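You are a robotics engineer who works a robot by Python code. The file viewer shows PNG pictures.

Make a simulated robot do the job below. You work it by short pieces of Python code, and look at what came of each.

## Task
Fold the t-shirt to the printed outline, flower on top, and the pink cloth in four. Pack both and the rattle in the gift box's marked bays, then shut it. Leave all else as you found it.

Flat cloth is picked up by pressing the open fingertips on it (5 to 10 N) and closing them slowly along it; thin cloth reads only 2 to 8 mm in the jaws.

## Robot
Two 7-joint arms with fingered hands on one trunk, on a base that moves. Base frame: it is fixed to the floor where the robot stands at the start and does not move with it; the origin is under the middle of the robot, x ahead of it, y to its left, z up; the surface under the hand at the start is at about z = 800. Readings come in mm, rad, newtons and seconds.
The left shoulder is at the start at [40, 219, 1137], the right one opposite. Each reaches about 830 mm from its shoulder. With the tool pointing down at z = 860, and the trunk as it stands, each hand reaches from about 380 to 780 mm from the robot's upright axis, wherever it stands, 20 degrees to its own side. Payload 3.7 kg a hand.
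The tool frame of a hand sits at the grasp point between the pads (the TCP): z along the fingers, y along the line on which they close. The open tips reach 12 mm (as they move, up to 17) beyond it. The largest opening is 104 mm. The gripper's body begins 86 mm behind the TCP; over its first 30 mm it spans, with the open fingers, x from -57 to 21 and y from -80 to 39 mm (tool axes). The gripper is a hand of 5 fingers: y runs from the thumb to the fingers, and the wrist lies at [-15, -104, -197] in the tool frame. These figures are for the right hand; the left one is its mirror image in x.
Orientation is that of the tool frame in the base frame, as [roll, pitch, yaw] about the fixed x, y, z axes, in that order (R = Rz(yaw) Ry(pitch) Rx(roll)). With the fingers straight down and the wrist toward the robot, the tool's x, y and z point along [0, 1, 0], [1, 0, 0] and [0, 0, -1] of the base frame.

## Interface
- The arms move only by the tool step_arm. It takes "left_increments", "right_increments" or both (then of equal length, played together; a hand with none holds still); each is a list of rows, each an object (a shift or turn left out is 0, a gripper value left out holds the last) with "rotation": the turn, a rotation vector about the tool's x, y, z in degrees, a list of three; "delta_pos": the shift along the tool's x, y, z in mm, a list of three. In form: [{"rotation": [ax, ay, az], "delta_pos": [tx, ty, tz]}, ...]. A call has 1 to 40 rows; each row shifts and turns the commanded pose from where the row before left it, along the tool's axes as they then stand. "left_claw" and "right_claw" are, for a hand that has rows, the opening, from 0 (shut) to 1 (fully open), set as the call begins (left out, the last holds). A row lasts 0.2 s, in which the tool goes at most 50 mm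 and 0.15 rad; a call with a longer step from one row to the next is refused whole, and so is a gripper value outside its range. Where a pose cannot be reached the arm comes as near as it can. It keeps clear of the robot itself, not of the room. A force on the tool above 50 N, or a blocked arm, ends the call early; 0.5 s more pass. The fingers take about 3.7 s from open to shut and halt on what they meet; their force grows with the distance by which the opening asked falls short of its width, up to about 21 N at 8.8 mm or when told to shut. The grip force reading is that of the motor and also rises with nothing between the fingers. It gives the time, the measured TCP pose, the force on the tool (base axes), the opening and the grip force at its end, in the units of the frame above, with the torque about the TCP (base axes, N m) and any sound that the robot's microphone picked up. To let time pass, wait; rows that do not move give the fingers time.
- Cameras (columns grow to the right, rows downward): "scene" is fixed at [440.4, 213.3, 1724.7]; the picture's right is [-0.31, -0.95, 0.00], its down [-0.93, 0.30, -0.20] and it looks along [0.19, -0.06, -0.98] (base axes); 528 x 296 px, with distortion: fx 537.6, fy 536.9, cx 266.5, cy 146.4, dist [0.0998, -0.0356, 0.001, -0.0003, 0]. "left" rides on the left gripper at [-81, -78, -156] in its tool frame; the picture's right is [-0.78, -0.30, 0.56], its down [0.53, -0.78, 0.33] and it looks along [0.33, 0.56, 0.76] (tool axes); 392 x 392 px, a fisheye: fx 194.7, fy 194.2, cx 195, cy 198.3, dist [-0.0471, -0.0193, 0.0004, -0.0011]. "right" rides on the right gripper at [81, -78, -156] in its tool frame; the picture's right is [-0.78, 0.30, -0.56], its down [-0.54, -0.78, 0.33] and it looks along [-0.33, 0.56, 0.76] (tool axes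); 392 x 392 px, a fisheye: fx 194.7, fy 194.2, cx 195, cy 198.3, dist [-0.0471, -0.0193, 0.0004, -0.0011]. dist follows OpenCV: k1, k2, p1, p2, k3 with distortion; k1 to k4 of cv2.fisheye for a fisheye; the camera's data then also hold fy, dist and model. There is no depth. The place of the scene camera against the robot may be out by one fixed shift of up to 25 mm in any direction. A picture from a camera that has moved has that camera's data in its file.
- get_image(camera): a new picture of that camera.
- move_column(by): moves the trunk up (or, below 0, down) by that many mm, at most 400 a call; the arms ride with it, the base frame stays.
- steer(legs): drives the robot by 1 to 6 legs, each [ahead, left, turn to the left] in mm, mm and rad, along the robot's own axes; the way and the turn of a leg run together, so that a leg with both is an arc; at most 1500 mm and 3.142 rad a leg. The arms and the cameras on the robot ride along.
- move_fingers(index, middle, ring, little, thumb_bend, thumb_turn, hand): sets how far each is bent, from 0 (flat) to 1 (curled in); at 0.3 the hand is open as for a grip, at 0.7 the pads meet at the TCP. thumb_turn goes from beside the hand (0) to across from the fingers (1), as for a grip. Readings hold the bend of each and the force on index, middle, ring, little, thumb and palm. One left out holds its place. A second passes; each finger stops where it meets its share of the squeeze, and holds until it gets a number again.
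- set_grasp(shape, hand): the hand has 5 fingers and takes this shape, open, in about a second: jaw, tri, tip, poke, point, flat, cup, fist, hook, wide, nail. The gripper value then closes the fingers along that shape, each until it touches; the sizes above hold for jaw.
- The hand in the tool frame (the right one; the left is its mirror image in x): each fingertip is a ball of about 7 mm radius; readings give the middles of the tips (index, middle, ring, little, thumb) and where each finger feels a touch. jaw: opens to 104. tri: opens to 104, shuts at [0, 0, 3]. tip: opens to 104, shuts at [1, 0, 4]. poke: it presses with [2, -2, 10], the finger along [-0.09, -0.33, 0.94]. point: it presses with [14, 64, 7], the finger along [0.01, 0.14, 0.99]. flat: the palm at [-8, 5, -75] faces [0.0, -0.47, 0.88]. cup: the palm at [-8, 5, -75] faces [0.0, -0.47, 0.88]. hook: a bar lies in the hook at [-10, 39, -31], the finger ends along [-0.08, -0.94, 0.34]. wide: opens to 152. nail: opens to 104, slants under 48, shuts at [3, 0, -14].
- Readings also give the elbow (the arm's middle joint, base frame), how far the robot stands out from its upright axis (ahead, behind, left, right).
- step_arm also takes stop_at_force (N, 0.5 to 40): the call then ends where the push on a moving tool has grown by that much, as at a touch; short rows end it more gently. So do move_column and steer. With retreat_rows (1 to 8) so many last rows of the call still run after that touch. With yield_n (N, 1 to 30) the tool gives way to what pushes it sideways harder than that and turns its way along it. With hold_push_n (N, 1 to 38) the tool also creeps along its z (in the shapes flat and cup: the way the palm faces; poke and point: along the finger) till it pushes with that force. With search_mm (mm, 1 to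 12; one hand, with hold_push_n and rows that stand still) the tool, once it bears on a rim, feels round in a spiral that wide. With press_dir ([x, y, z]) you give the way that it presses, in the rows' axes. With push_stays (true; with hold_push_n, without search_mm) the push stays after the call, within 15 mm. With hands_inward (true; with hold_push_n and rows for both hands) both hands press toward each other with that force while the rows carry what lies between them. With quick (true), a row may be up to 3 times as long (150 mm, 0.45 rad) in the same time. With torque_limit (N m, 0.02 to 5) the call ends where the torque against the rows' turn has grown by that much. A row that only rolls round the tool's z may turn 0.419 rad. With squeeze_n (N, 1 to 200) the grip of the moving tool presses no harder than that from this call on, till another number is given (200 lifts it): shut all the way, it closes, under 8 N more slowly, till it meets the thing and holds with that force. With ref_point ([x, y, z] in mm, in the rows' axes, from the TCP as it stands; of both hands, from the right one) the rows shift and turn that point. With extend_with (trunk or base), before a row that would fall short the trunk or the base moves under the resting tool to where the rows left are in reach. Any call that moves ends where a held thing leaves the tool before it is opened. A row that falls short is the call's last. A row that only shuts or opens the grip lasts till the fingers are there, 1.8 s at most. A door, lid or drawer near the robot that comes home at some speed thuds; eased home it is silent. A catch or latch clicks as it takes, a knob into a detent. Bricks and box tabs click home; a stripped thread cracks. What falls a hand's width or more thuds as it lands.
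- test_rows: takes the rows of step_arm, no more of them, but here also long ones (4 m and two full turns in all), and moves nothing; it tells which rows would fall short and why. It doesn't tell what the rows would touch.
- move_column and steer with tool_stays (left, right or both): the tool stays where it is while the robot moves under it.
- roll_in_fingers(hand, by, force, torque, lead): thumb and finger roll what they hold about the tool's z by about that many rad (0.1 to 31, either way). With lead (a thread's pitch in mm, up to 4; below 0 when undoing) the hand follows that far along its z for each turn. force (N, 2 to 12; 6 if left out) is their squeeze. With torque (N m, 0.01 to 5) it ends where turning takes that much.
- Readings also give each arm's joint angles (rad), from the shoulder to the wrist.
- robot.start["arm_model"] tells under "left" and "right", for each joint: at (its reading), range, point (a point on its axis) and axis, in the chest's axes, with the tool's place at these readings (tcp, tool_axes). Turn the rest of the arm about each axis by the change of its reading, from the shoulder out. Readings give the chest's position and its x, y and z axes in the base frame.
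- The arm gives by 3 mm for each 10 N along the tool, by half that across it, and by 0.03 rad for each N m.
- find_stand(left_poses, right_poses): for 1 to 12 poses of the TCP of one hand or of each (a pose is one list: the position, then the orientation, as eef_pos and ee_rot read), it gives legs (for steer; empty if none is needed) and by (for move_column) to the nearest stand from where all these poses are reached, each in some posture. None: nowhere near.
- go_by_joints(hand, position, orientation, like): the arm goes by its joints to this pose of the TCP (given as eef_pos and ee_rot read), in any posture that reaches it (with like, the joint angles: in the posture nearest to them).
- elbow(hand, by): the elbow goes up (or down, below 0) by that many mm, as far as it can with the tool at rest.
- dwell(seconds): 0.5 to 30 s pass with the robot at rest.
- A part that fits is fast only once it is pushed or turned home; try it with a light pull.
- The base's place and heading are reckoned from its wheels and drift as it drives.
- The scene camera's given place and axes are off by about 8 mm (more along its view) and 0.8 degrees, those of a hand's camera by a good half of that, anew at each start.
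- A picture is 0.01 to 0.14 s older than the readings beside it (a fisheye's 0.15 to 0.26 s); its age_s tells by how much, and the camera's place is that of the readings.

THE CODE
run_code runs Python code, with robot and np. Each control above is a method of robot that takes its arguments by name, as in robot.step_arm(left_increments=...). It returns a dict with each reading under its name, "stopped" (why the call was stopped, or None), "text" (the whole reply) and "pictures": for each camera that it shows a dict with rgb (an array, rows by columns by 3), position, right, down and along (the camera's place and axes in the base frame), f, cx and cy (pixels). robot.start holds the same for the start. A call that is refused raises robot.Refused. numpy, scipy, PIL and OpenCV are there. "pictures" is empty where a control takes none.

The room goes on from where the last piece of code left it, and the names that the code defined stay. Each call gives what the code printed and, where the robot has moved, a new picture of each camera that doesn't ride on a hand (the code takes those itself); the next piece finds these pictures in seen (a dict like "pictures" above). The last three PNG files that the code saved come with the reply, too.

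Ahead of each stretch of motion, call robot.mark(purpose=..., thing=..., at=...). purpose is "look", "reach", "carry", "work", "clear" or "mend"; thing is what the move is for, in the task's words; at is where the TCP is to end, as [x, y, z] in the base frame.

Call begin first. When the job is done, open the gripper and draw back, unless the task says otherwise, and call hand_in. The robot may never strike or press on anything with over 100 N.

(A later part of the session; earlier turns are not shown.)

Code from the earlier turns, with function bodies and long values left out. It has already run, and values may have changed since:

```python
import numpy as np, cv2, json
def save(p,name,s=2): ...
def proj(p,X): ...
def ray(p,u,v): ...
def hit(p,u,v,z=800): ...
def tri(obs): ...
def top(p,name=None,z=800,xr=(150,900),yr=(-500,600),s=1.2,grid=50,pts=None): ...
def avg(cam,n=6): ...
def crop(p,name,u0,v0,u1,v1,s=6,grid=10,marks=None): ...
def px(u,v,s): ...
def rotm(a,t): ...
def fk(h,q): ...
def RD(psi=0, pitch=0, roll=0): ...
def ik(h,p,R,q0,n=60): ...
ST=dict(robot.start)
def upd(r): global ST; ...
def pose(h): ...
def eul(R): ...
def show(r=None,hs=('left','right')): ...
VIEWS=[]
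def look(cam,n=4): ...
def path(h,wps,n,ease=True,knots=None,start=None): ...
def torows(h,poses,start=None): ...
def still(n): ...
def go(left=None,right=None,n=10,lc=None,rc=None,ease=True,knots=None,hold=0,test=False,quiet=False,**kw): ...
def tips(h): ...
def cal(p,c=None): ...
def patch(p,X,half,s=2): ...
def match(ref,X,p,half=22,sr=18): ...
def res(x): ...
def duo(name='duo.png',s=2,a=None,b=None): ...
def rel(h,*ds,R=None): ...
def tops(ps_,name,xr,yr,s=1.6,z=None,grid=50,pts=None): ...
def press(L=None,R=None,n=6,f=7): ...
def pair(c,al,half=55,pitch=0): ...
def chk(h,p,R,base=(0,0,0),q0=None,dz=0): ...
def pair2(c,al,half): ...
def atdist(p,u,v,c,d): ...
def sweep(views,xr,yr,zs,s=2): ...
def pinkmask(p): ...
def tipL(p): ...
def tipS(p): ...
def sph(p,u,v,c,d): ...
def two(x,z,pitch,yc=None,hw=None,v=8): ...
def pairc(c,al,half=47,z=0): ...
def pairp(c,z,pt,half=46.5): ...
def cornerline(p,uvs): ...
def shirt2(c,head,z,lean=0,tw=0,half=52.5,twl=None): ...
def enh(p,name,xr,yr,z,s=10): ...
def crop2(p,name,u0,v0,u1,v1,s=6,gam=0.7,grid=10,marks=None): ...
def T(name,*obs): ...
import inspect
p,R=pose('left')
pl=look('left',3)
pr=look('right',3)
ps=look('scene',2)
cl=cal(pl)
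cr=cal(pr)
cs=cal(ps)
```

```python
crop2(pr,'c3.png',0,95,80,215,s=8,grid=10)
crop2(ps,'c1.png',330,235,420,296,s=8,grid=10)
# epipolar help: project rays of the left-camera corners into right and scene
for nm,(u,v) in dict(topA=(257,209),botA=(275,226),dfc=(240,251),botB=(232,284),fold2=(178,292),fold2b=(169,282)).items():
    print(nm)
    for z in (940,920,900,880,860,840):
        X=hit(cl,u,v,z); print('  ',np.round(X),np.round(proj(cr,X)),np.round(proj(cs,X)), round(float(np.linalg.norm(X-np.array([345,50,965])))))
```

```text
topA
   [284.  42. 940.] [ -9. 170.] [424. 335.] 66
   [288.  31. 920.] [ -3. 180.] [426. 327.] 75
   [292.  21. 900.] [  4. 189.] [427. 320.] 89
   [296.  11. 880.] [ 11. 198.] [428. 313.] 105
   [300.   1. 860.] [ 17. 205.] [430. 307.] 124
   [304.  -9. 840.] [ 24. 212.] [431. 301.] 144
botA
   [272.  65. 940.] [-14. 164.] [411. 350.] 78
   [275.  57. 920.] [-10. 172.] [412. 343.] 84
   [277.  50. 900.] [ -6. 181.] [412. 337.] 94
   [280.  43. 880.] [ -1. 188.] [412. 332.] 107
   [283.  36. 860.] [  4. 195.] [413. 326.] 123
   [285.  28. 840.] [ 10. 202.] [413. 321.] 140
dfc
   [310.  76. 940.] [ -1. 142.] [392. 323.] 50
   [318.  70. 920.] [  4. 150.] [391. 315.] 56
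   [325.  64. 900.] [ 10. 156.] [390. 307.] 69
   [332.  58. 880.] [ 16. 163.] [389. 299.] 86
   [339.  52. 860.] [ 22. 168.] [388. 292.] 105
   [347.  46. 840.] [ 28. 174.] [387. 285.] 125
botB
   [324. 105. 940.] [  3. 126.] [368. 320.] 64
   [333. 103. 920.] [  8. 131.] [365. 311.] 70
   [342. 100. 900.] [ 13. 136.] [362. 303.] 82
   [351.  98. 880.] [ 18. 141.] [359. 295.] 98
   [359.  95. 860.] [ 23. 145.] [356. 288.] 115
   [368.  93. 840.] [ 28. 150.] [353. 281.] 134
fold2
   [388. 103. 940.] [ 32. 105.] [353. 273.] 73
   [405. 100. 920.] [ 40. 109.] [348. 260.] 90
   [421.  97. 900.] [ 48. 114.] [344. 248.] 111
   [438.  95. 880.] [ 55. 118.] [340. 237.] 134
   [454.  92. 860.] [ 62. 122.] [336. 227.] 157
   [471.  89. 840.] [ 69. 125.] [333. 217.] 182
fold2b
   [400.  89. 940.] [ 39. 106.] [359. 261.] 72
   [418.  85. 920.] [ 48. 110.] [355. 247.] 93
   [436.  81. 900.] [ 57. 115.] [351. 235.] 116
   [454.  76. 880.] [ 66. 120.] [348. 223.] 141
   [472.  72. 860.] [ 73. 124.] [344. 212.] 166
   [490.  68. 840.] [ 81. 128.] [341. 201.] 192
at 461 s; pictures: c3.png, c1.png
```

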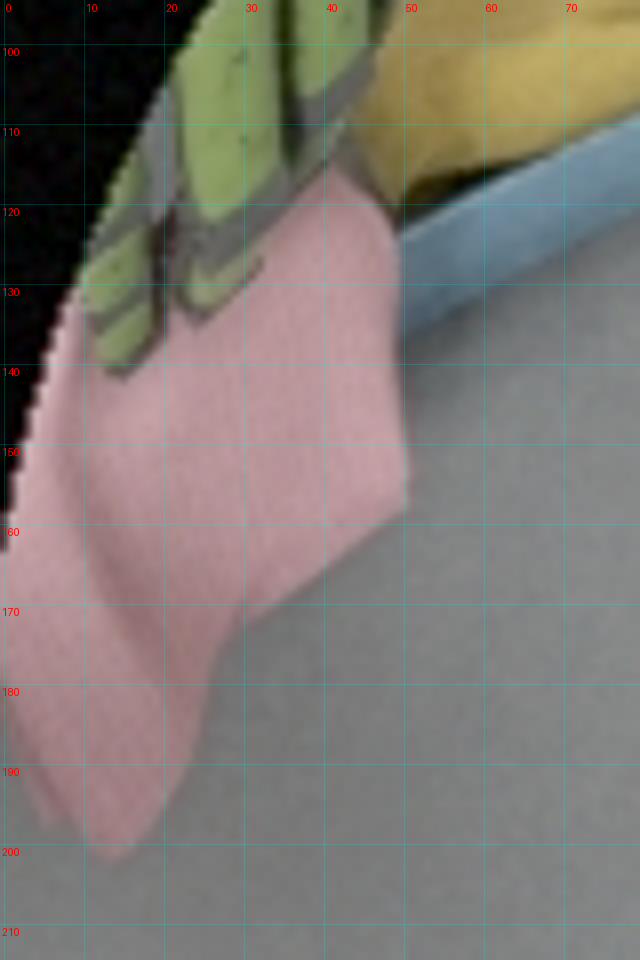

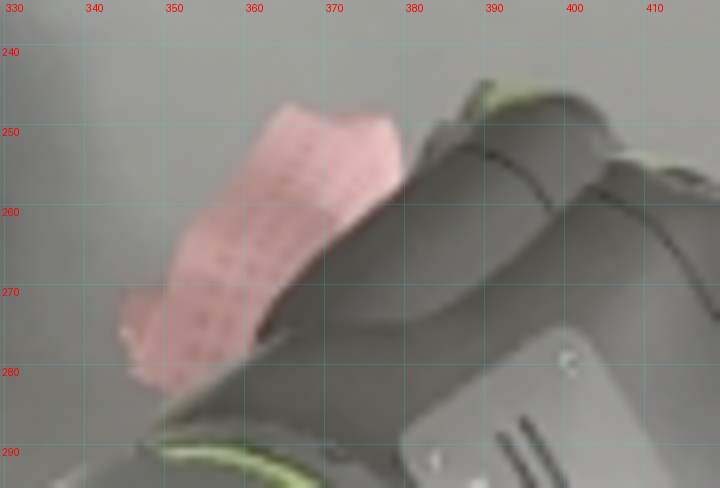

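```python
B=tuple(ST['robot x, y, heading'])
q=ST['left_joint angles']
for p,a in [((335,250,965),(-42,5,0)),((345,400,945),(-8,5,0)),((362,431,928),(-1,5,0)),((362,431,928),(-1,15,0)),((405,431,912),(-1,5,0)),((490,431,865),(-1,0,0)),((535,431,830),(-1,0,0))]:
    print(p,a,chk('left',p,RD(*a),base=B,q0=q))
L=[((335,230,968),RD(-45,8,0)),((340,380,950),RD(-10,10,0)),((368,431,928),RD(-1,10,0))]
r=go(left=L,n=18,test=True)
print(r['text'])
print(robot.start['arm_model']['left'])
```

```text
(335, 250, 965) (-42, 5, 0) err0/0 mg0.29 q[ 0.94  1.18 -0.78  2.22  1.48 -1.13  0.04] elb[  40.  524. 1070.]
(345, 400, 945) (-8, 5, 0) err0/0 mg0.38 q[ 0.62  1.5  -0.6   2.13  1.29 -0.92  0.38] elb[ -47.  537. 1120.]
(362, 431, 928) (-1, 5, 0) err0/0 mg0.47 q[ 0.59  1.45 -0.6   2.05  1.19 -0.93  0.45] elb[ -39.  537. 1107.]
(362, 431, 928) (-1, 15, 0) err0/0 mg0.39 q[ 0.46  1.61 -0.65  2.13  0.98 -0.58  0.68] elb[ -65.  536. 1144.]
(405, 431, 912) (-1, 5, 0) err0/0 mg0.61 q[ 0.73  1.28 -0.71  1.9   1.12 -0.99  0.4 ] elb[   4.  530. 1070.]
(490, 431, 865) (-1, 0, 0) err0/0 mg0.92 q[ 0.91  0.93 -0.82  1.48  1.05 -1.09  0.22] elb[  98.  491. 1026.]
(535, 431, 830) (-1, 0, 0) err0/0 mg0.99 q[ 0.96  0.77 -0.85  1.22  1.02 -1.01  0.1 ] elb[ 138.  461. 1012.]
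TEST every row is in reach
left fingertips at the last pose, as now bent (base frame): [[370.0, 424.0, 923.0], [371.0, 441.0, 924.0], [368.0, 458.0, 927.0], [368.0, 474.0, 939.0], [356.0, 433.0, 921.0]]
every row is in reach
left fingertips at the last pose, as now bent (base frame): [[370.0, 424.0, 923.0], [371.0, 441.0, 924.0], [368.0, 458.0, 927.0], [368.0, 474.0, 939.0], [356.0, 433.0, 921.0]]
{'at': [1.31004, 0.68347, -0.94719, 1.59314, 0.91281, -1.53397, 0.70127], 'range': [[-1.15192, 2.96706], [-0.40143, 2.56563], [-2.56563, 2.56563], [0.03491, 2.51327], [-2.86234, 2.86234], [-2.00713, 2.00713], [-3.00197, 3.00197]], 'point': [[37.2, 149.4, 0.8], [37.2, 217.9, 0.9], [108.5, 278.0, -17.9], [287.9, 405.7, -53.0], [362.0, 357.7, -15.8], [487.0, 229.5, 71.3], [520.4, 229.3, 27.6]], 'axis': [[0.0, -1.0, -0.0011], [0.2554, -0.0011, 0.9668], [-0.7497, -0.6317, 0.1974], [0.1492, -0.4518, -0.8796], [-0.6279, 0.6439, -0.4372], [-0.5132, -0.7649, -0.3894], [-0.6078, 0.0036, 0.7941]], 'slides': [False, False, False, False, False, False, False], 'tcp': [592.9, 213.6, -125.1], 'tool_axes': [[0.0011, 1.0, -0.0037], [1.0, -0.0011, 0.0075], [0.0075, -0.0037, -1.0]]}
at 464 s; pictures: scene
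```

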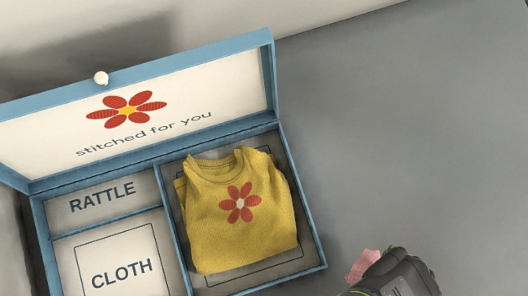

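```python
for (u,v) in [(257,47),(160,97),(150,95),(232,90),(278,85),(340,67)]:
    print((u,v),np.round(hit(cl,u,v,798)))
V1=cal([v for v in VIEWS if v['cam']=='left' and abs(v['t']-449.4)<0.3][-1])
T('spool',(cl,164,31),(V1,109,34))
T('machine top near',(cl,205,23),(V1,149,21))
T('machine top far',(cl,138,58),(V1,87,69))
T('cup rim',(cl,223,73),(V1,165,61))
for B2 in [(-130,-2,-0.5),(-110,-2,-0.45)]:
  print(B2)
  q=ST['left_joint angles']
  for p,a in [((345,49,962),(-80,6,0)),((335,250,965),(-42,5,0)),((362,431,928),(-1,5,0)),((405,431,912),(-1,5,0)),((490,431,865),(-1,0,0)),((535,431,830),(-1,0,0)),((620,431,835),(-1,15,0)),((620,431,835),(-1,0,0)),((218,-262,815),(-11,10,0)),((218,-262,900),(-11,10,0)),((690,330,1090),(-10,50,0)),((400,330,870),(-10,20,0))]:
    print(p,a,chk('left',p,RD(*a),base=B2,q0=q))
print(ST['stands out'],robot.start.get('stands out'))
```

```text
(257, 47) [  26. -718.  798.]
(160, 97) [ 569. -795.  798.]
(150, 95) [ 657. -951.  798.]
(232, 90) [ 251. -440.  798.]
(278, 85) [ 123. -345.  798.]
(340, 67) [-132. -325.  798.]
spool [ 324. -924. 1076.] [[0.1, -0.1], [-0.1, 0.1]]
machine top near [  130. -1030.   981.] [[-1.1, 0.8], [1.1, -1.0]]
machine top far [  595. -1151.  1020.] [[-0.4, 0.5], [0.4, -0.6]]
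cup rim [ 246. -495.  845.] [[-0.7, 0.5], [0.7, -0.7]]
(-130, -2, -0.5)
(345, 49, 962) (-80, 6, 0) err0/0 mg0.37 q[ 0.64  1.47 -0.55  2.14  1.77 -0.97 -0.33] elb[ 195.  428. 1113.]
(335, 250, 965) (-42, 5, 0) err0/0 mg0.26 q[ 1.26  2.19 -1.36  2.25  1.84 -0.71 -0.24] elb[1.000e+00 4.840e+02 1.191e+03]
(362, 431, 928) (-1, 5, 0) err0/0 mg0.24 q[ 0.89  2.33 -1.48  2.01  1.59 -0.29  0.33] elb[ -11.  461. 1266.]
(405, 431, 912) (-1, 5, 0) err0/0 mg0.38 q[ 0.81  2.19 -1.42  1.88  1.54 -0.28  0.4 ] elb[  35.  466. 1254.]
(490, 431, 865) (-1, 0, 0) err0/0 mg0.71 q[ 0.65  1.85 -1.21  1.51  1.71 -0.43  0.22] elb[ 126.  461. 1198.]
(535, 431, 830) (-1, 0, 0) err0/0 mg0.91 q[ 0.51  1.66 -1.03  1.27  1.74 -0.47  0.11] elb[ 165.  448. 1152.]
(620, 431, 835) (-1, 15, 0) err0/0 mg0.97 q[ 0.51  1.45 -0.86  1.01  1.72 -0.31 -0.06] elb[ 193.  428. 1097.]
(620, 431, 835) (-1, 0, 0) err0/0 mg0.67 q[ 0.7   1.22 -0.53  0.71  1.37 -0.87 -0.21] elb[ 230.  387. 1059.]
(218, -262, 815) (-11, 10, 0) err0/0 mg0.16 q[ 0.45 -0.16 -1.01  1.74 -0.52 -1.85  1.12] elb[104.  42. 862.]
(218, -262, 900) (-11, 10, 0) err0/0 mg0.16 q[ 1.57 -0.02 -1.77  1.83  0.84 -1.85  2.13] elb[ 275.   -4. 1133.]
(690, 330, 1090) (-10, 50, 0) err0/0 mg0.76 q[-0.31  1.81 -0.02  1.28  2.04  0.2  -0.14] elb[ 194.  422. 1202.]
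(400, 330, 870) (-10, 20, 0) err0/0 mg0.37 q[ 1.4   2.14 -1.93  2.14  0.2  -0.33  1.34] elb[   7.  488. 1157.]
(-110, -2, -0.45)
(345, 49, 962) (-80, 6, 0) err0/0 mg0.33 q[ 0.7   1.39 -0.59  2.18  1.71 -1.02 -0.26] elb[ 208.  432. 1096.]
(335, 250, 965) (-42, 5, 0) err0/0 mg0.21 q[ 1.22  2.17 -1.32  2.3   1.83 -0.68 -0.21] elb[   5.  489. 1198.]
(362, 431, 928) (-1, 5, 0) err0/0 mg0.25 q[ 0.87  2.32 -1.45  2.06  1.51 -0.29  0.39] elb[  -9.  466. 1268.]
(405, 431, 912) (-1, 5, 0) err0/0 mg0.39 q[ 0.79  2.18 -1.38  1.94  1.45 -0.28  0.49] elb[  37.  472. 1256.]
(490, 431, 865) (-1, 0, 0) err0/0 mg0.72 q[ 0.59  1.85 -1.13  1.57  1.63 -0.43  0.31] elb[ 128.  471. 1200.]
(535, 431, 830) (-1, 0, 0) err0/0 mg0.91 q[ 0.44  1.65 -0.93  1.34  1.63 -0.48  0.21] elb[ 165.  461. 1151.]
(620, 431, 835) (-1, 15, 0) err0/0 mg1.07 q[ 0.46  1.44 -0.78  1.1   1.52 -0.33  0.1 ] elb[ 191.  443. 1094.]
(620, 431, 835) (-1, 0, 0) err0/0 mg0.81 q[ 0.65  1.23 -0.52  0.84  1.33 -0.87 -0.12] elb[ 226.  407. 1056.]
(218, -262, 815) (-11, 10, 0) err0/0 mg0.16 q[ 0.42 -0.22 -1.06  1.72 -0.56 -1.85  1.11] elb[103.  42. 862.]
(218, -262, 900) (-11, 10, 0) err0/0 mg0.17 q[ 1.59 -0.11 -1.78  1.81  0.87 -1.84  2.16] elb[ 279.   -8. 1138.]
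(690, 330, 1090) (-10, 50, 0) err0/0 mg0.67 q[-0.36  1.89 -0.05  1.36  2.14  0.28 -0.15] elb[ 201.  425. 1224.]
(400, 330, 870) (-10, 20, 0) err0/0 mg0.32 q[ 1.36  2.11 -1.92  2.19  0.12 -0.35  1.42] elb[  13.  495. 1161.]
[480.0, 360.0, 430.0, 590.0] [670.0, 360.0, 490.0, 330.0]
at 464 s; pictures: none, as the robot has not moved
```

```python
crop2(pl,'c2.png',250,20,392,300,s=4,grid=20,gam=0.5)
crop2(V1,'c3.png',230,20,392,300,s=4,grid=20,gam=0.5)
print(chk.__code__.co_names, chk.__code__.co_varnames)
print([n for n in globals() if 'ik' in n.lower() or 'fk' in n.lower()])
```

```text
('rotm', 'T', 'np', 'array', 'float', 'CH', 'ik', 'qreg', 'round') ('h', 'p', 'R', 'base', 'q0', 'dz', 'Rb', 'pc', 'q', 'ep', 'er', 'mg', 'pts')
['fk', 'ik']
at 464 s; pictures: c2.png, c3.png
```

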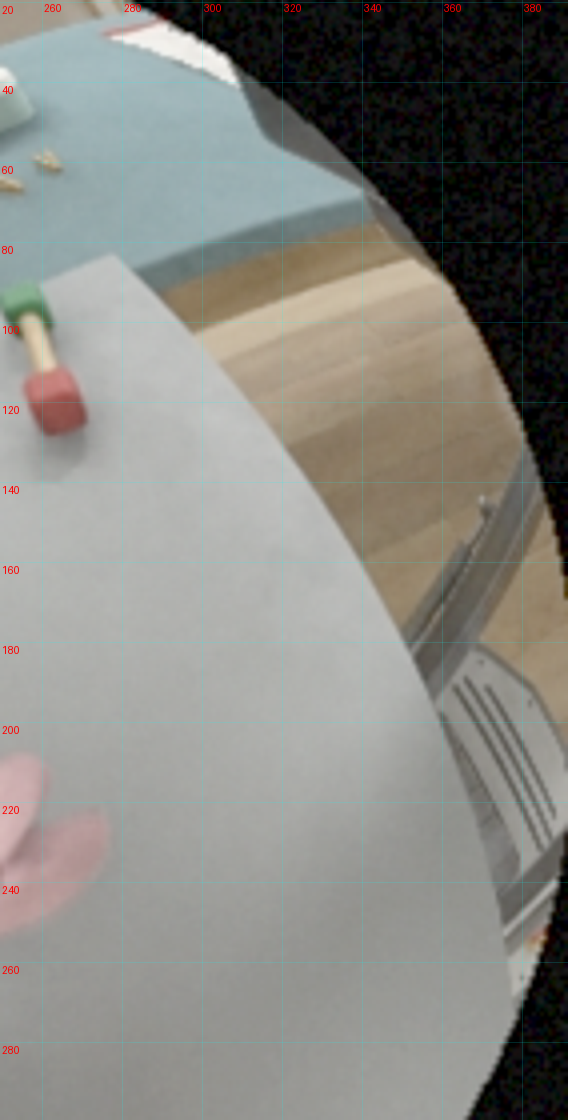

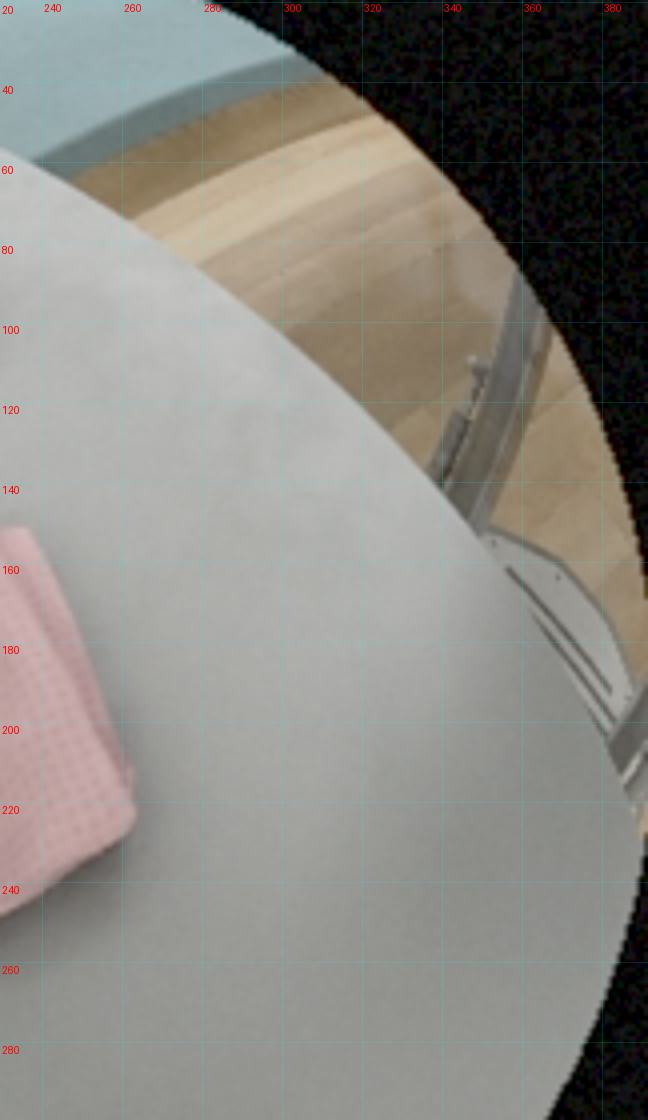

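```python
import re,time
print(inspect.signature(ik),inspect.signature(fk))
def chk2(h,p,R,base,q0,dz=0):
    s=chk(h,p,R,base=base,q0=q0,dz=dz)
    m=re.match(r'err(\d+)/(\d+) mg(-?[\d.]+) q\[(.*?)\] elb\[(.*?)\]',s,re.S)
    return int(m[1])+int(m[2])*3,float(m[3]),np.array(m[4].split(),float),np.array(m[5].split(),float)
q=ST['left_joint angles']
t0=time.time()
for bx in (-90,-140):
  for by in (-70,):
    for hd in (-0.1,-0.25,-0.4):
        B2=(bx,by,hd); o=[]
        for p,a in [((362,431,928),(-1,8,0)),((535,431,830),(-1,0,0)),((620,431,835),(-1,20,0)),((218,-262,815),(-15,20,0)),((218,-262,815),(-35,20,0))]:
            e,mg,qq,el=chk2('left',p,RD(*a),B2,q)
            o.append('e%d m%.2f y%d z%d'%(e,mg,el[1],el[2]))
        print(B2,' | '.join(o))
print(time.time()-t0)
print(chk('left',(218,-262,815),RD(-35,20,0),base=(-140,-70,-0.25),q0=q))
print(chk('left',(218,-262,815),RD(-15,20,0),base=(-140,-70,-0.4),q0=q))
```

```text
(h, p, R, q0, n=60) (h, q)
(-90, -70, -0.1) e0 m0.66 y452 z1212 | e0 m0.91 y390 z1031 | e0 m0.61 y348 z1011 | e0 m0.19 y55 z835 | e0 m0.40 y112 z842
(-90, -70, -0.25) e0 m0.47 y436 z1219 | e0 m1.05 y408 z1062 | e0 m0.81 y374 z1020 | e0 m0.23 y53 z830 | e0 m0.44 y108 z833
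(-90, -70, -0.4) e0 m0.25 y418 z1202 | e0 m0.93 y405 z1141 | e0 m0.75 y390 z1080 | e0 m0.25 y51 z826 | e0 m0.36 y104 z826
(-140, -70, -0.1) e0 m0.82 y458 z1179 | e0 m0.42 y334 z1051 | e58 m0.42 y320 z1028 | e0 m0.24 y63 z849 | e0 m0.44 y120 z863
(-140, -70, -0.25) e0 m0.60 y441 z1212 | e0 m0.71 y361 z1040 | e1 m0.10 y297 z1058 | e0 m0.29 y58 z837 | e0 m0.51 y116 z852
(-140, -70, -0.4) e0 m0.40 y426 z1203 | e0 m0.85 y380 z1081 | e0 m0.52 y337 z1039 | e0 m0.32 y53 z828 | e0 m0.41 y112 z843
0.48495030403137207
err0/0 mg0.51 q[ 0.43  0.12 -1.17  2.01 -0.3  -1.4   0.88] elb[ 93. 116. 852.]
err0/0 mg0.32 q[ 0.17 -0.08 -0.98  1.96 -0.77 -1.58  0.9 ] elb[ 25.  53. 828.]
at 464 s; pictures: none, as the robot has not moved
```

```python
def P6(p,a):
    R=RD(*a)
    from scipy.spatial.transform import Rotation as Ro
    return [float(x) for x in p]+[float(x) for x in Ro.from_matrix(R).as_euler('xyz')]
print(ST['left_eef_pos'],ST['left_ee_rot'],P6((345,49,962),(-80,6,0)))
for poses in ([((218,-262,815),(-15,15,0))],[((218,-262,815),(-35,20,0))],[((218,-262,815),(-15,15,0)),((620,431,835),(-1,20,0)),((362,431,928),(-1,8,0))]):
    r=robot.find_stand(left_poses=[P6(*x) for x in poses])
    print(r['text'][:300])
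```

```text
[345.4, 49.3, 961.6] [3.044, 0.008, 0.174] [345.0, 49.0, 962.0, 3.0368728984701336, 0.0, 0.17453292519943298]
legs: [[-75.0, -75.0, 0.0]]
by: 0.0
legs: [[-75.0, 0.0, 0.0]]
by: 0.0
legs: [[0.0, 0.0, -0.524]]
by: 0.0
at 464 s; pictures: scene
```

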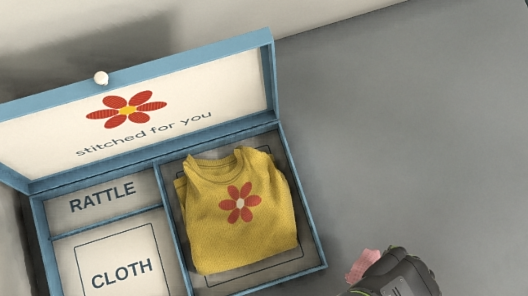

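```python
robot.mark(purpose='carry',thing='pink cloth',at=[345,49,962])
r=robot.steer(legs=[[-68,-64,-0.315]],tool_stays='left'); upd(r); show(r)
print(ST['robot x, y, heading'],ST['stands out'])
pl=look('left',2); pr=look('right',2)
duo()
```

```text
t 467.6 stopped None
  left [345.   50.9 961.6] psi -80 z [ 0.01 -0.1  -0.99] F [0.1, -0.3, -0.3] w 0.0 gf 21.0 ff [0.0, 0.0, 0.1, 0.0, 0.1, 0.0] 
      q [0.911, 1.009, -0.691, 1.984, 1.695, -1.292, -0.445] elb [159.0, 382.0, 1038.9]
  right [ 283.5 -387.9 1000.5] psi 0 z [-0. -0. -1.] F [0.3, 0.1, -0.2] w 26.9 gf 0.2 ff [0.0, 0.1, 0.1, 0.0, 0.1, 0.1] 
      q [1.433, 1.278, -1.173, 2.25, 1.239, -1.36, 0.822] elb [-26.9, -600.1, 1130.0]
[-100.0, -65.1, -0.145] [490.0, 360.0, 560.0, 590.0]
at 468 s; pictures: scene, duo.png
```

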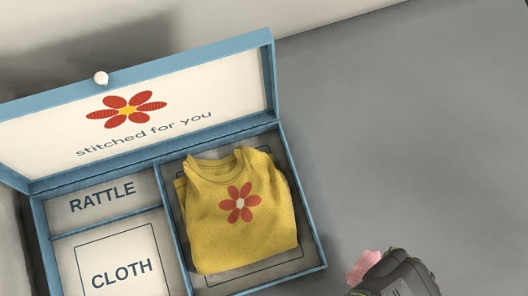

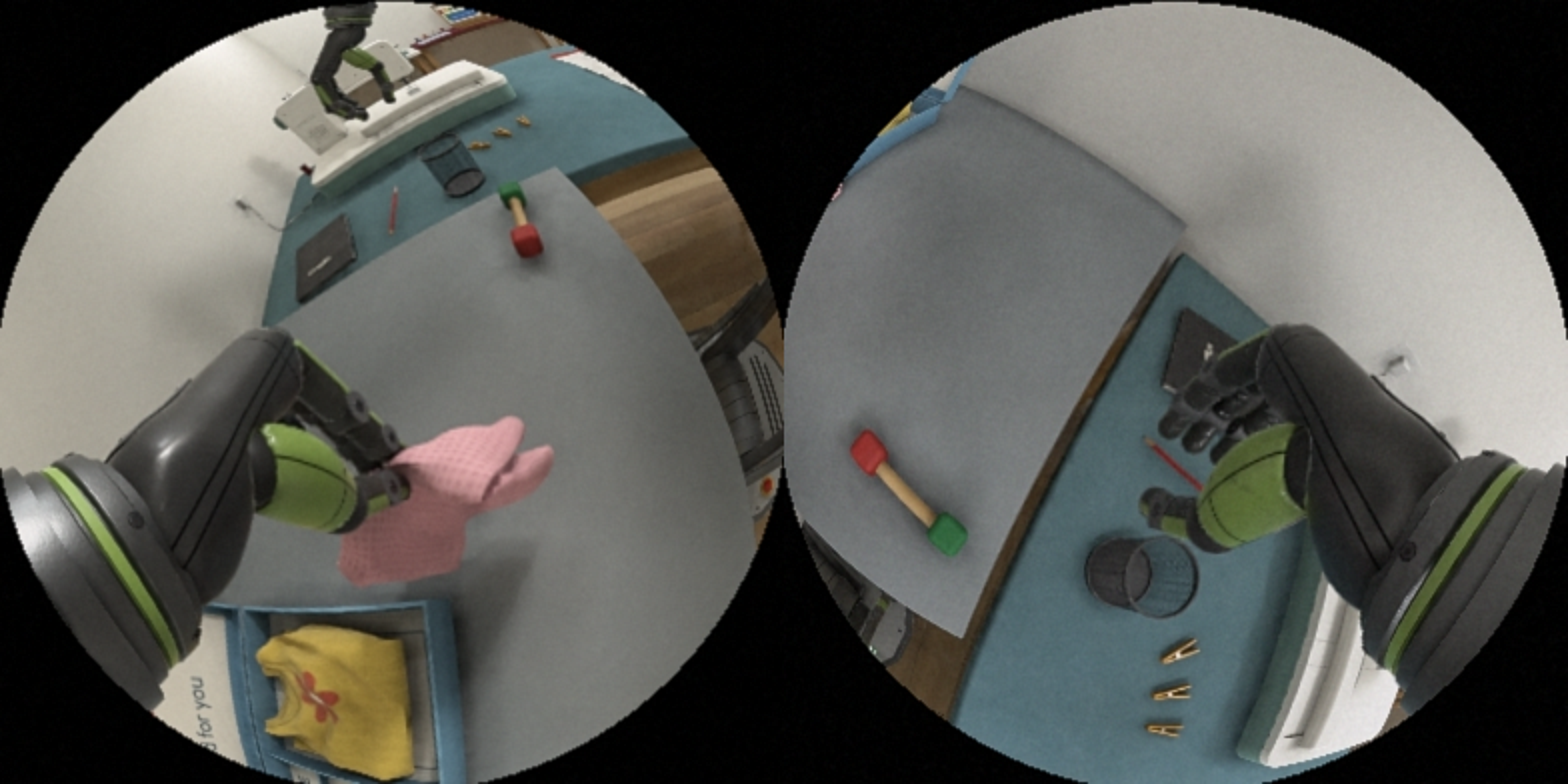

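```python
L=[((332,220,968),RD(-46,6,0)),((335,375,955),RD(-10,5,0)),((358,431,934),RD(-1,3,0))]
rt=go(left=L,n=20,test=True)
if 'every row is in reach' in rt['text']:
    robot.mark(purpose='carry',thing='pink cloth',at=[535,431,830])
    r=go(left=L,n=20)
    pl=look('left',3); ps=look('scene',3); cl=cal(pl); cs=cal(ps)
    crop2(pl,'c2.png',0,0,392,392,s=2.5,grid=40)
    crop2(ps,'c1.png',0,150,220,296,s=4,grid=20)
```

```text
TEST every row is in reach
left fingertips at the last pose, as now bent (base frame): [[360.0, 424.0, 930.0], [361.0, 441.0, 931.0], [358.0, 458.0, 934.0], [360.0, 474.0, 946.0], [346.0, 432.0, 929.0]]
t 475.1 stopped None
  left [358.3 431.2 933.4] psi -1 z [ 0.06 -0.   -1.  ] F [0.3, -0.3, -0.1] w 0.0 gf 21.2 ff [0.0, 0.0, 0.0, 0.0, 0.1, 0.0] 
      q [0.396, 2.016, -0.853, 1.82, 1.862, -0.391, 0.059] elb [-21.2, 440.1, 1255.1]
  >> ["left joints allow a turn about the tool's z of: [1.92, 0.0]"]
Traceback (most recent call last):
  File "code185", line 7, in <module>
    crop2(pl,'c2.png',0,0,392,392,s=2.5,grid=40)
    ~~~~~^^^^^^^^^^^^^^^^^^^^^^^^^^^^^^^^^^^^^^^
  File "code96", line 4, in crop2
    q['rgb']=(np.clip(a,0,1)*255).astype(np.uint8); crop(q,name,u0,v0,u1,v1,s=s,grid=grid,marks=marks)
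                                                    ~~~~^^^^^^^^^^^^^^^^^^^^^^^^^^^^^^^^^^^^^^^^^^^^^^
  File "code4", line 3, in crop
    im=Image.fromarray(p['rgb']).crop((u0,v0,u1,v1)).resize(((u1-u0)*s,(v1-v0)*s),Image.BICUBIC)
TypeError: 'float' object cannot be interpreted as an integer
at 476 s; pictures: scene
```

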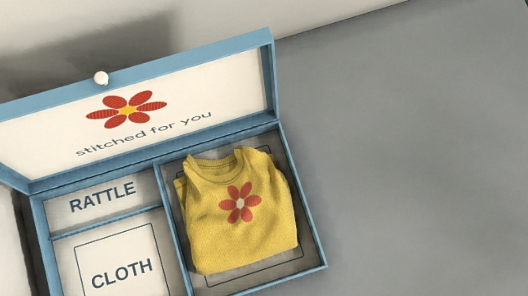

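```python
crop2(pl,'c2.png',0,0,392,392,s=3,grid=40)
for X in [(432,374,812),(432,503,812),(561,374,812),(561,503,812),(405,431,847)]:
    print(X,np.round(proj(cl,np.array(X,float))))
```

```text
(432, 374, 812) [251. 192.]
(432, 503, 812) [190. 232.]
(561, 374, 812) [222. 145.]
(561, 503, 812) [174. 181.]
(405, 431, 847) [218. 218.]
at 476 s; pictures: c2.png
```

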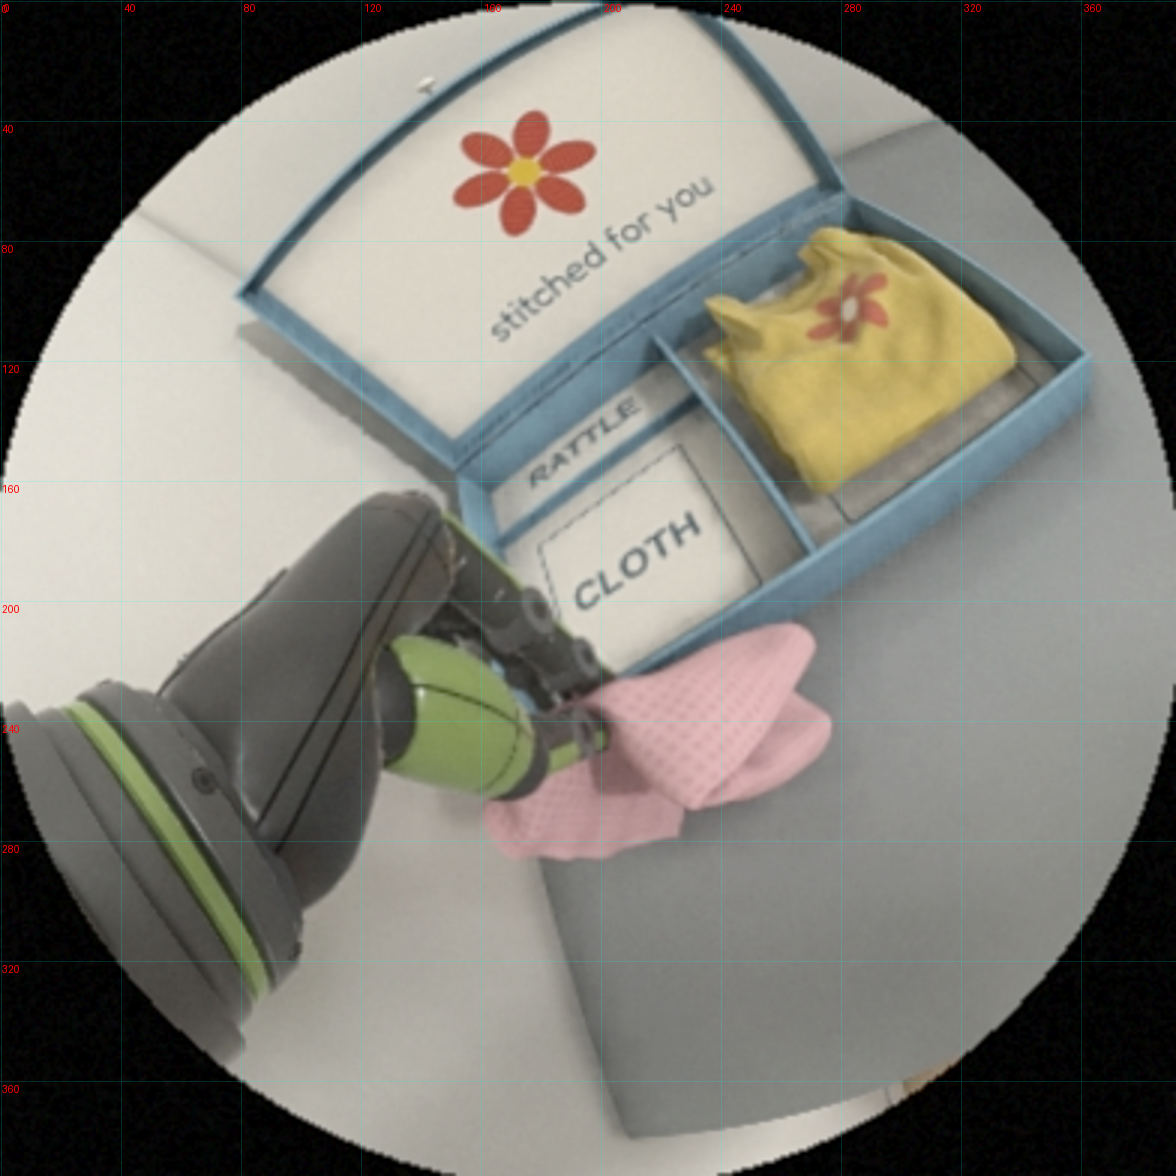

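```python
for uv in [(226.7,148),(180,182),(253.3,193)]: print(np.round(hit(cl,*uv,812)))
yc=float((hit(cl,226.7,148,812)[1]+hit(cl,180,182,812)[1])/2); print(yc)
yc=431.0 if abs(yc-431)>10 else yc
r=go(left=[((400,yc,912),RD(-1,2,0)),((445,yc,894),RD(-1,0,0)),((485,yc,870),RD(-1,-2,0))],n=12,stop_at_force=4)
pl=look('left',3); ps=look('scene',3); cl=cal(pl); cs=cal(ps)
crop2(pl,'c2.png',100,100,340,340,s=4,grid=20)
crop2(ps,'c1.png',0,150,220,296,s=4,grid=20)
```

```text
[545. 370. 812.]
[547. 490. 812.]
[428. 372. 812.]
429.7342278295581
t 483.6 stopped None
  left [484.4 429.1 869.4] psi -1 z [-0.03  0.   -1.  ] F [0.3, -0.3, -0.1] w 0.0 gf 21.2 ff [0.0, 0.0, 0.0, 0.0, 0.0, 0.0] 
      q [0.565, 1.201, -0.363, 1.269, 1.222, -1.079, -0.038] elb [93.9, 423.0, 1043.9]
  >> ["left joints allow a turn about the tool's z of: [0.873, -2.269]"]
at 484 s; pictures: scene, c2.png, c1.png
```

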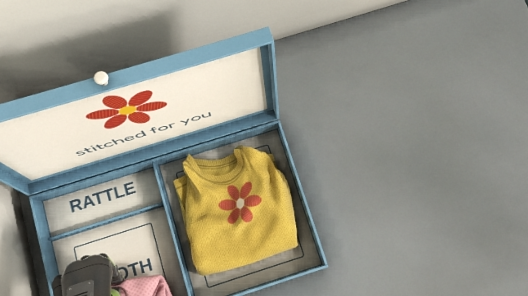

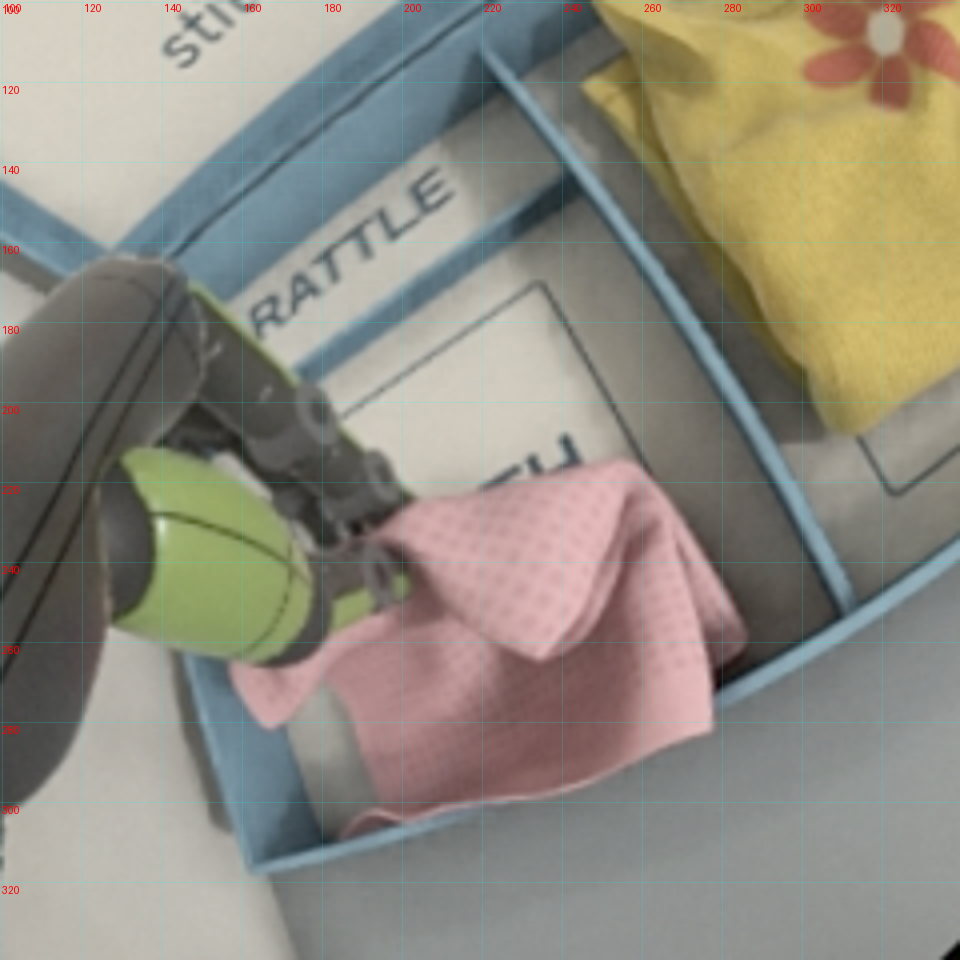

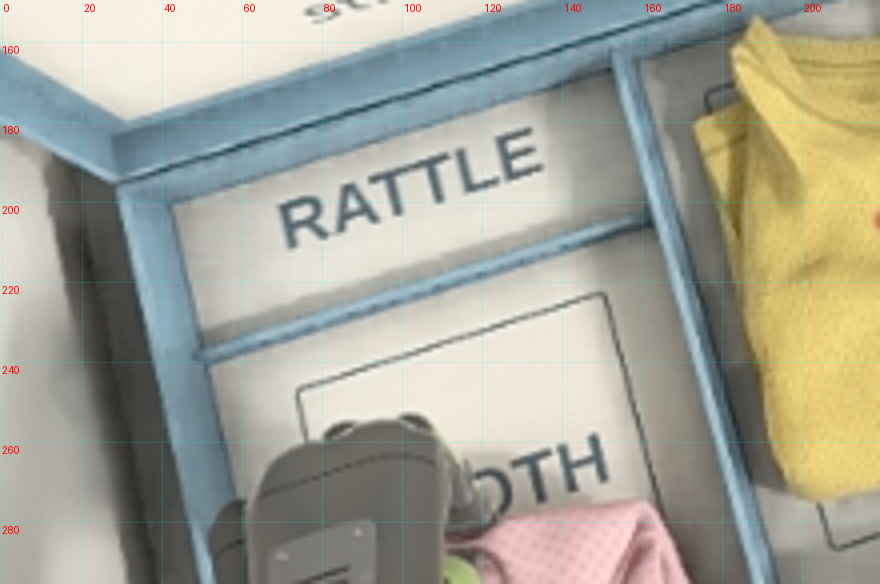

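```python
L=[((510,430,850),RD(-1,-6,0)),((527,430,830),RD(-1,-9,0))]
rt=go(left=L,n=8,test=True)
if 'every row is in reach' in rt['text']:
    r=go(left=L,n=8,stop_at_force=4)
    pl=look('left',3); ps=look('scene',3); cl=cal(pl); cs=cal(ps)
    crop2(pl,'c2.png',100,120,340,360,s=4,grid=20)
    crop2(ps,'c1.png',0,150,220,296,s=4,grid=20)
```

```text
TEST every row is in reach
left fingertips at the last pose, as now bent (base frame): [[528.0, 423.0, 826.0], [530.0, 441.0, 827.0], [527.0, 457.0, 830.0], [531.0, 473.0, 842.0], [516.0, 433.0, 829.0]]
t 488.9 stopped None
  left [526.  430.3 830.6] psi -1 z [-0.16 -0.   -0.99] F [0.4, -0.3, 0.2] w 0.0 gf 20.8 ff [0.0, 0.1, 0.1, 0.0, 0.0, 0.0] 
      q [0.906, 0.941, -0.494, 0.819, 1.07, -1.182, -0.244] elb [170.0, 369.1, 1030.2]
  >> ["left joints allow a turn about the tool's z of: [0.349, -1.571]"]
at 489 s; pictures: scene, c2.png, c1.png
```

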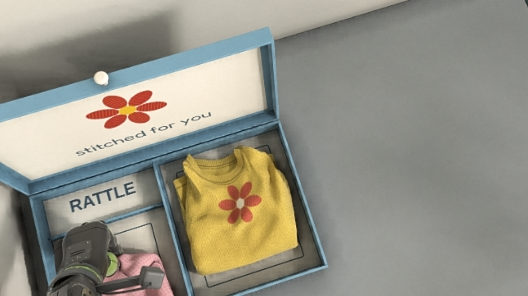

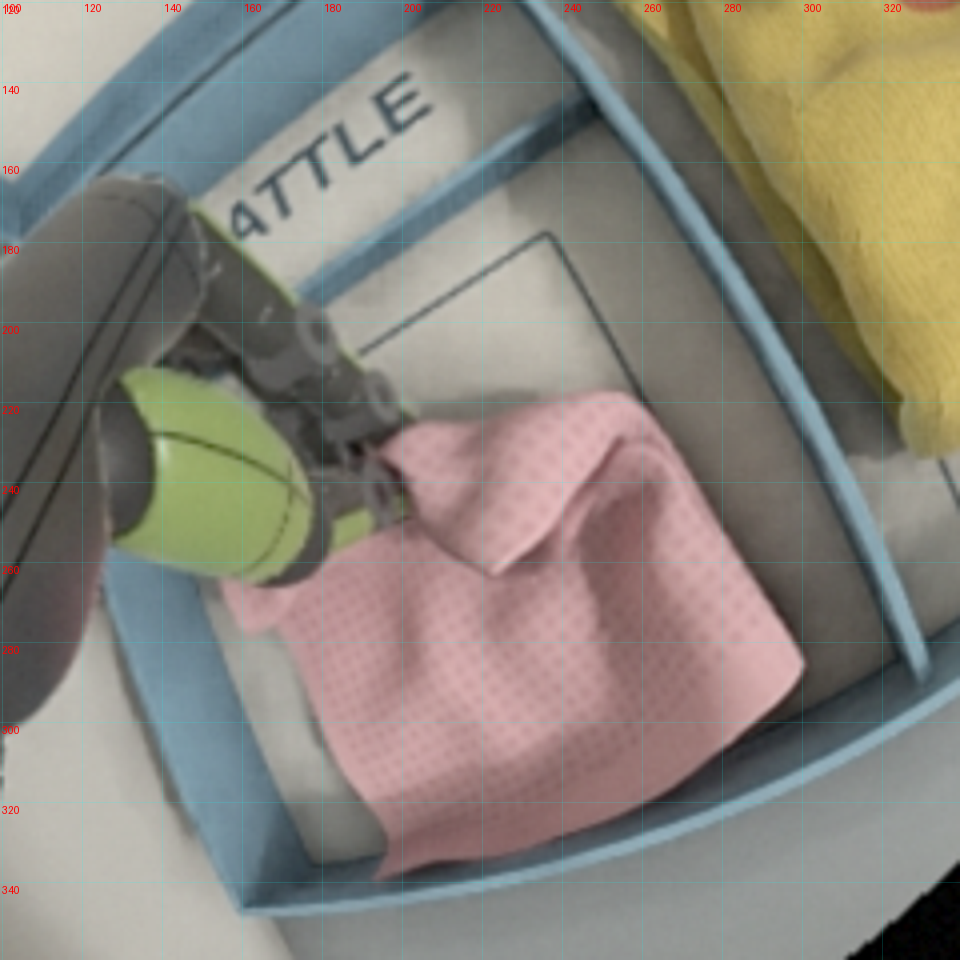

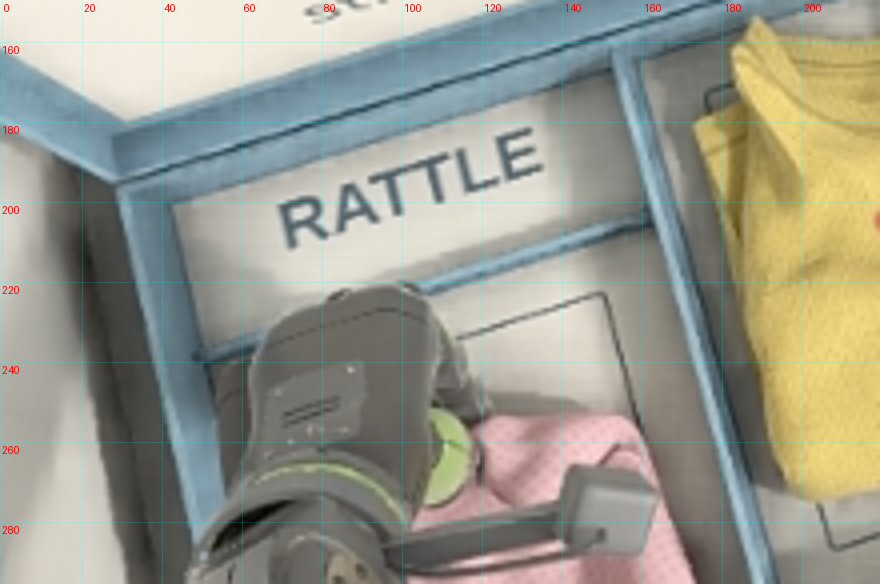

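```python
Vp=cal([v for v in VIEWS if v['cam']=='left'][-2])
T('outline far R',(cl,236.5,177.5),(Vp,234,170))
T('outline far R s',(cl,236.5,177.5),(cs,150.3,222.7))
for z in (806,812):
    print(z,[np.round(hit(cl,*uv,z)) for uv in [(236.5,177.5),(180,195.5),(248,148),(178,335),(323,285),(179,303)]])
for nm,uv in dict(nearR=(300,285),nearL=(193,339),mid=(250,325),apex=(223,263),crease=(255,218),wingL=(162,277)).items():
    print(nm,[np.round(hit(cl,*uv,z)) for z in (815,825,835,845,855)])
T('apex',(cl,223,263),(cs,128,276))
T('crease',(cl,255,219),(cs,154,254))
```

```text
outline far R [560. 371. 801.] [[-0.4, 0.2], [0.3, -0.2]]
outline far R s [559. 372. 804.] [[-1.5, 0.5], [1.0, -0.1]]
806 [array([558., 370., 806.]), array([581., 438., 806.]), array([579., 341., 806.]), array([422., 524., 806.]), array([415., 345., 806.]), array([464., 499., 806.])]
812 [array([555., 369., 812.]), array([577., 435., 812.]), array([575., 342., 812.]), array([423., 519., 812.]), array([417., 345., 812.]), array([465., 494., 812.])]
nearR [array([431., 365., 815.]), array([433., 364., 825.]), array([436., 363., 835.]), array([438., 362., 845.]), array([440., 361., 855.])]
nearL [array([415., 497., 815.]), array([418., 489., 825.]), array([421., 481., 835.]), array([425., 472., 845.]), array([428., 464., 855.])]
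mid [array([413., 425., 815.]), array([417., 421., 825.]), array([420., 417., 835.]), array([423., 412., 845.]), array([427., 408., 855.])]
apex [array([486., 422., 815.]), array([486., 418., 825.]), array([485., 414., 835.]), array([484., 410., 845.]), array([483., 406., 855.])]
crease [array([509., 374., 815.]), array([507., 372., 825.]), array([505., 371., 835.]), array([503., 370., 845.]), array([501., 368., 855.])]
wingL [array([502., 500., 815.]), array([500., 492., 825.]), array([498., 483., 835.]), array([497., 475., 845.]), array([495., 466., 855.])]
apex [490. 437. 780.] [[-0.2, -0.6], [0.0, 0.5]]
crease [506. 375. 828.] [[-2.7, 0.4], [1.6, 0.1]]
at 489 s; pictures: none, as the robot has not moved
```

```python
r=go(left=[((542,431,828),RD(-1,-7,0))],n=4,stop_at_force=4)
pl=look('left',2); cl=cal(pl)
crop2(pl,'c3.png',100,120,340,360,s=3,grid=20)
robot.mark(purpose='clear',thing='pink cloth',at=[560,431,880])
r=go(left=[((550,431,831),RD(-1,-4,0))],n=5,lc=0.22,stop_at_force=4)
r=go(left=[((564,431,840),RD(-1,0,0)),((570,431,856),RD(-1,4,0)),((560,428,890),RD(-1,8,0))],n=8,stop_at_force=4)
pl=look('left',3); ps=look('scene',3); cl=cal(pl); cs=cal(ps)
crop2(pl,'c2.png',120,140,340,360,s=4,grid=20)
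crop2(ps,'c1.png',0,150,220,296,s=4,grid=20)
```

```text
t 490.1 stopped None
  left [543.2 430.9 828.1] psi -1 z [-0.13  0.   -0.99] F [-0.1, -0.3, 0.3] w 0.0 gf 20.7 ff [0.0, 0.1, 0.0, 0.0, 0.0, 0.0] 
      q [0.955, 0.897, -0.497, 0.726, 1.054, -1.133, -0.297] elb [183.1, 359.1, 1032.1]
  >> ["left joints allow a turn about the tool's z of: [0.175, -1.396]"]
t 491.4 stopped None
  left [549.4 431.2 830.8] psi -1 z [-0.07  0.   -1.  ] F [0.3, -0.2, 0.2] w 23.1 gf 0.1 ff [0.0, 0.0, 0.1, 0.1, 0.0, 0.0] 
      q [0.92, 0.909, -0.473, 0.768, 1.068, -1.086, -0.288] elb [177.1, 361.9, 1027.9]
  >> ["left joints allow a turn about the tool's z of: [0.349, -1.571]"]
t 494.8 stopped None
  left [560.  428.2 889.6] psi -1 z [ 0.14 -0.   -0.99] F [-0.1, -0.4, 0.5] w 22.8 gf 0.0 ff [0.0, 0.1, 0.0, 0.1, 0.0, 0.1] 
      q [0.775, 1.025, -0.367, 1.044, 1.115, -0.977, -0.175] elb [142.0, 390.1, 1026.9]
  >> ["left joints allow a turn about the tool's z of: [0.524, -1.92]"]
at 495 s; pictures: scene, c3.png, c2.png, c1.png
```

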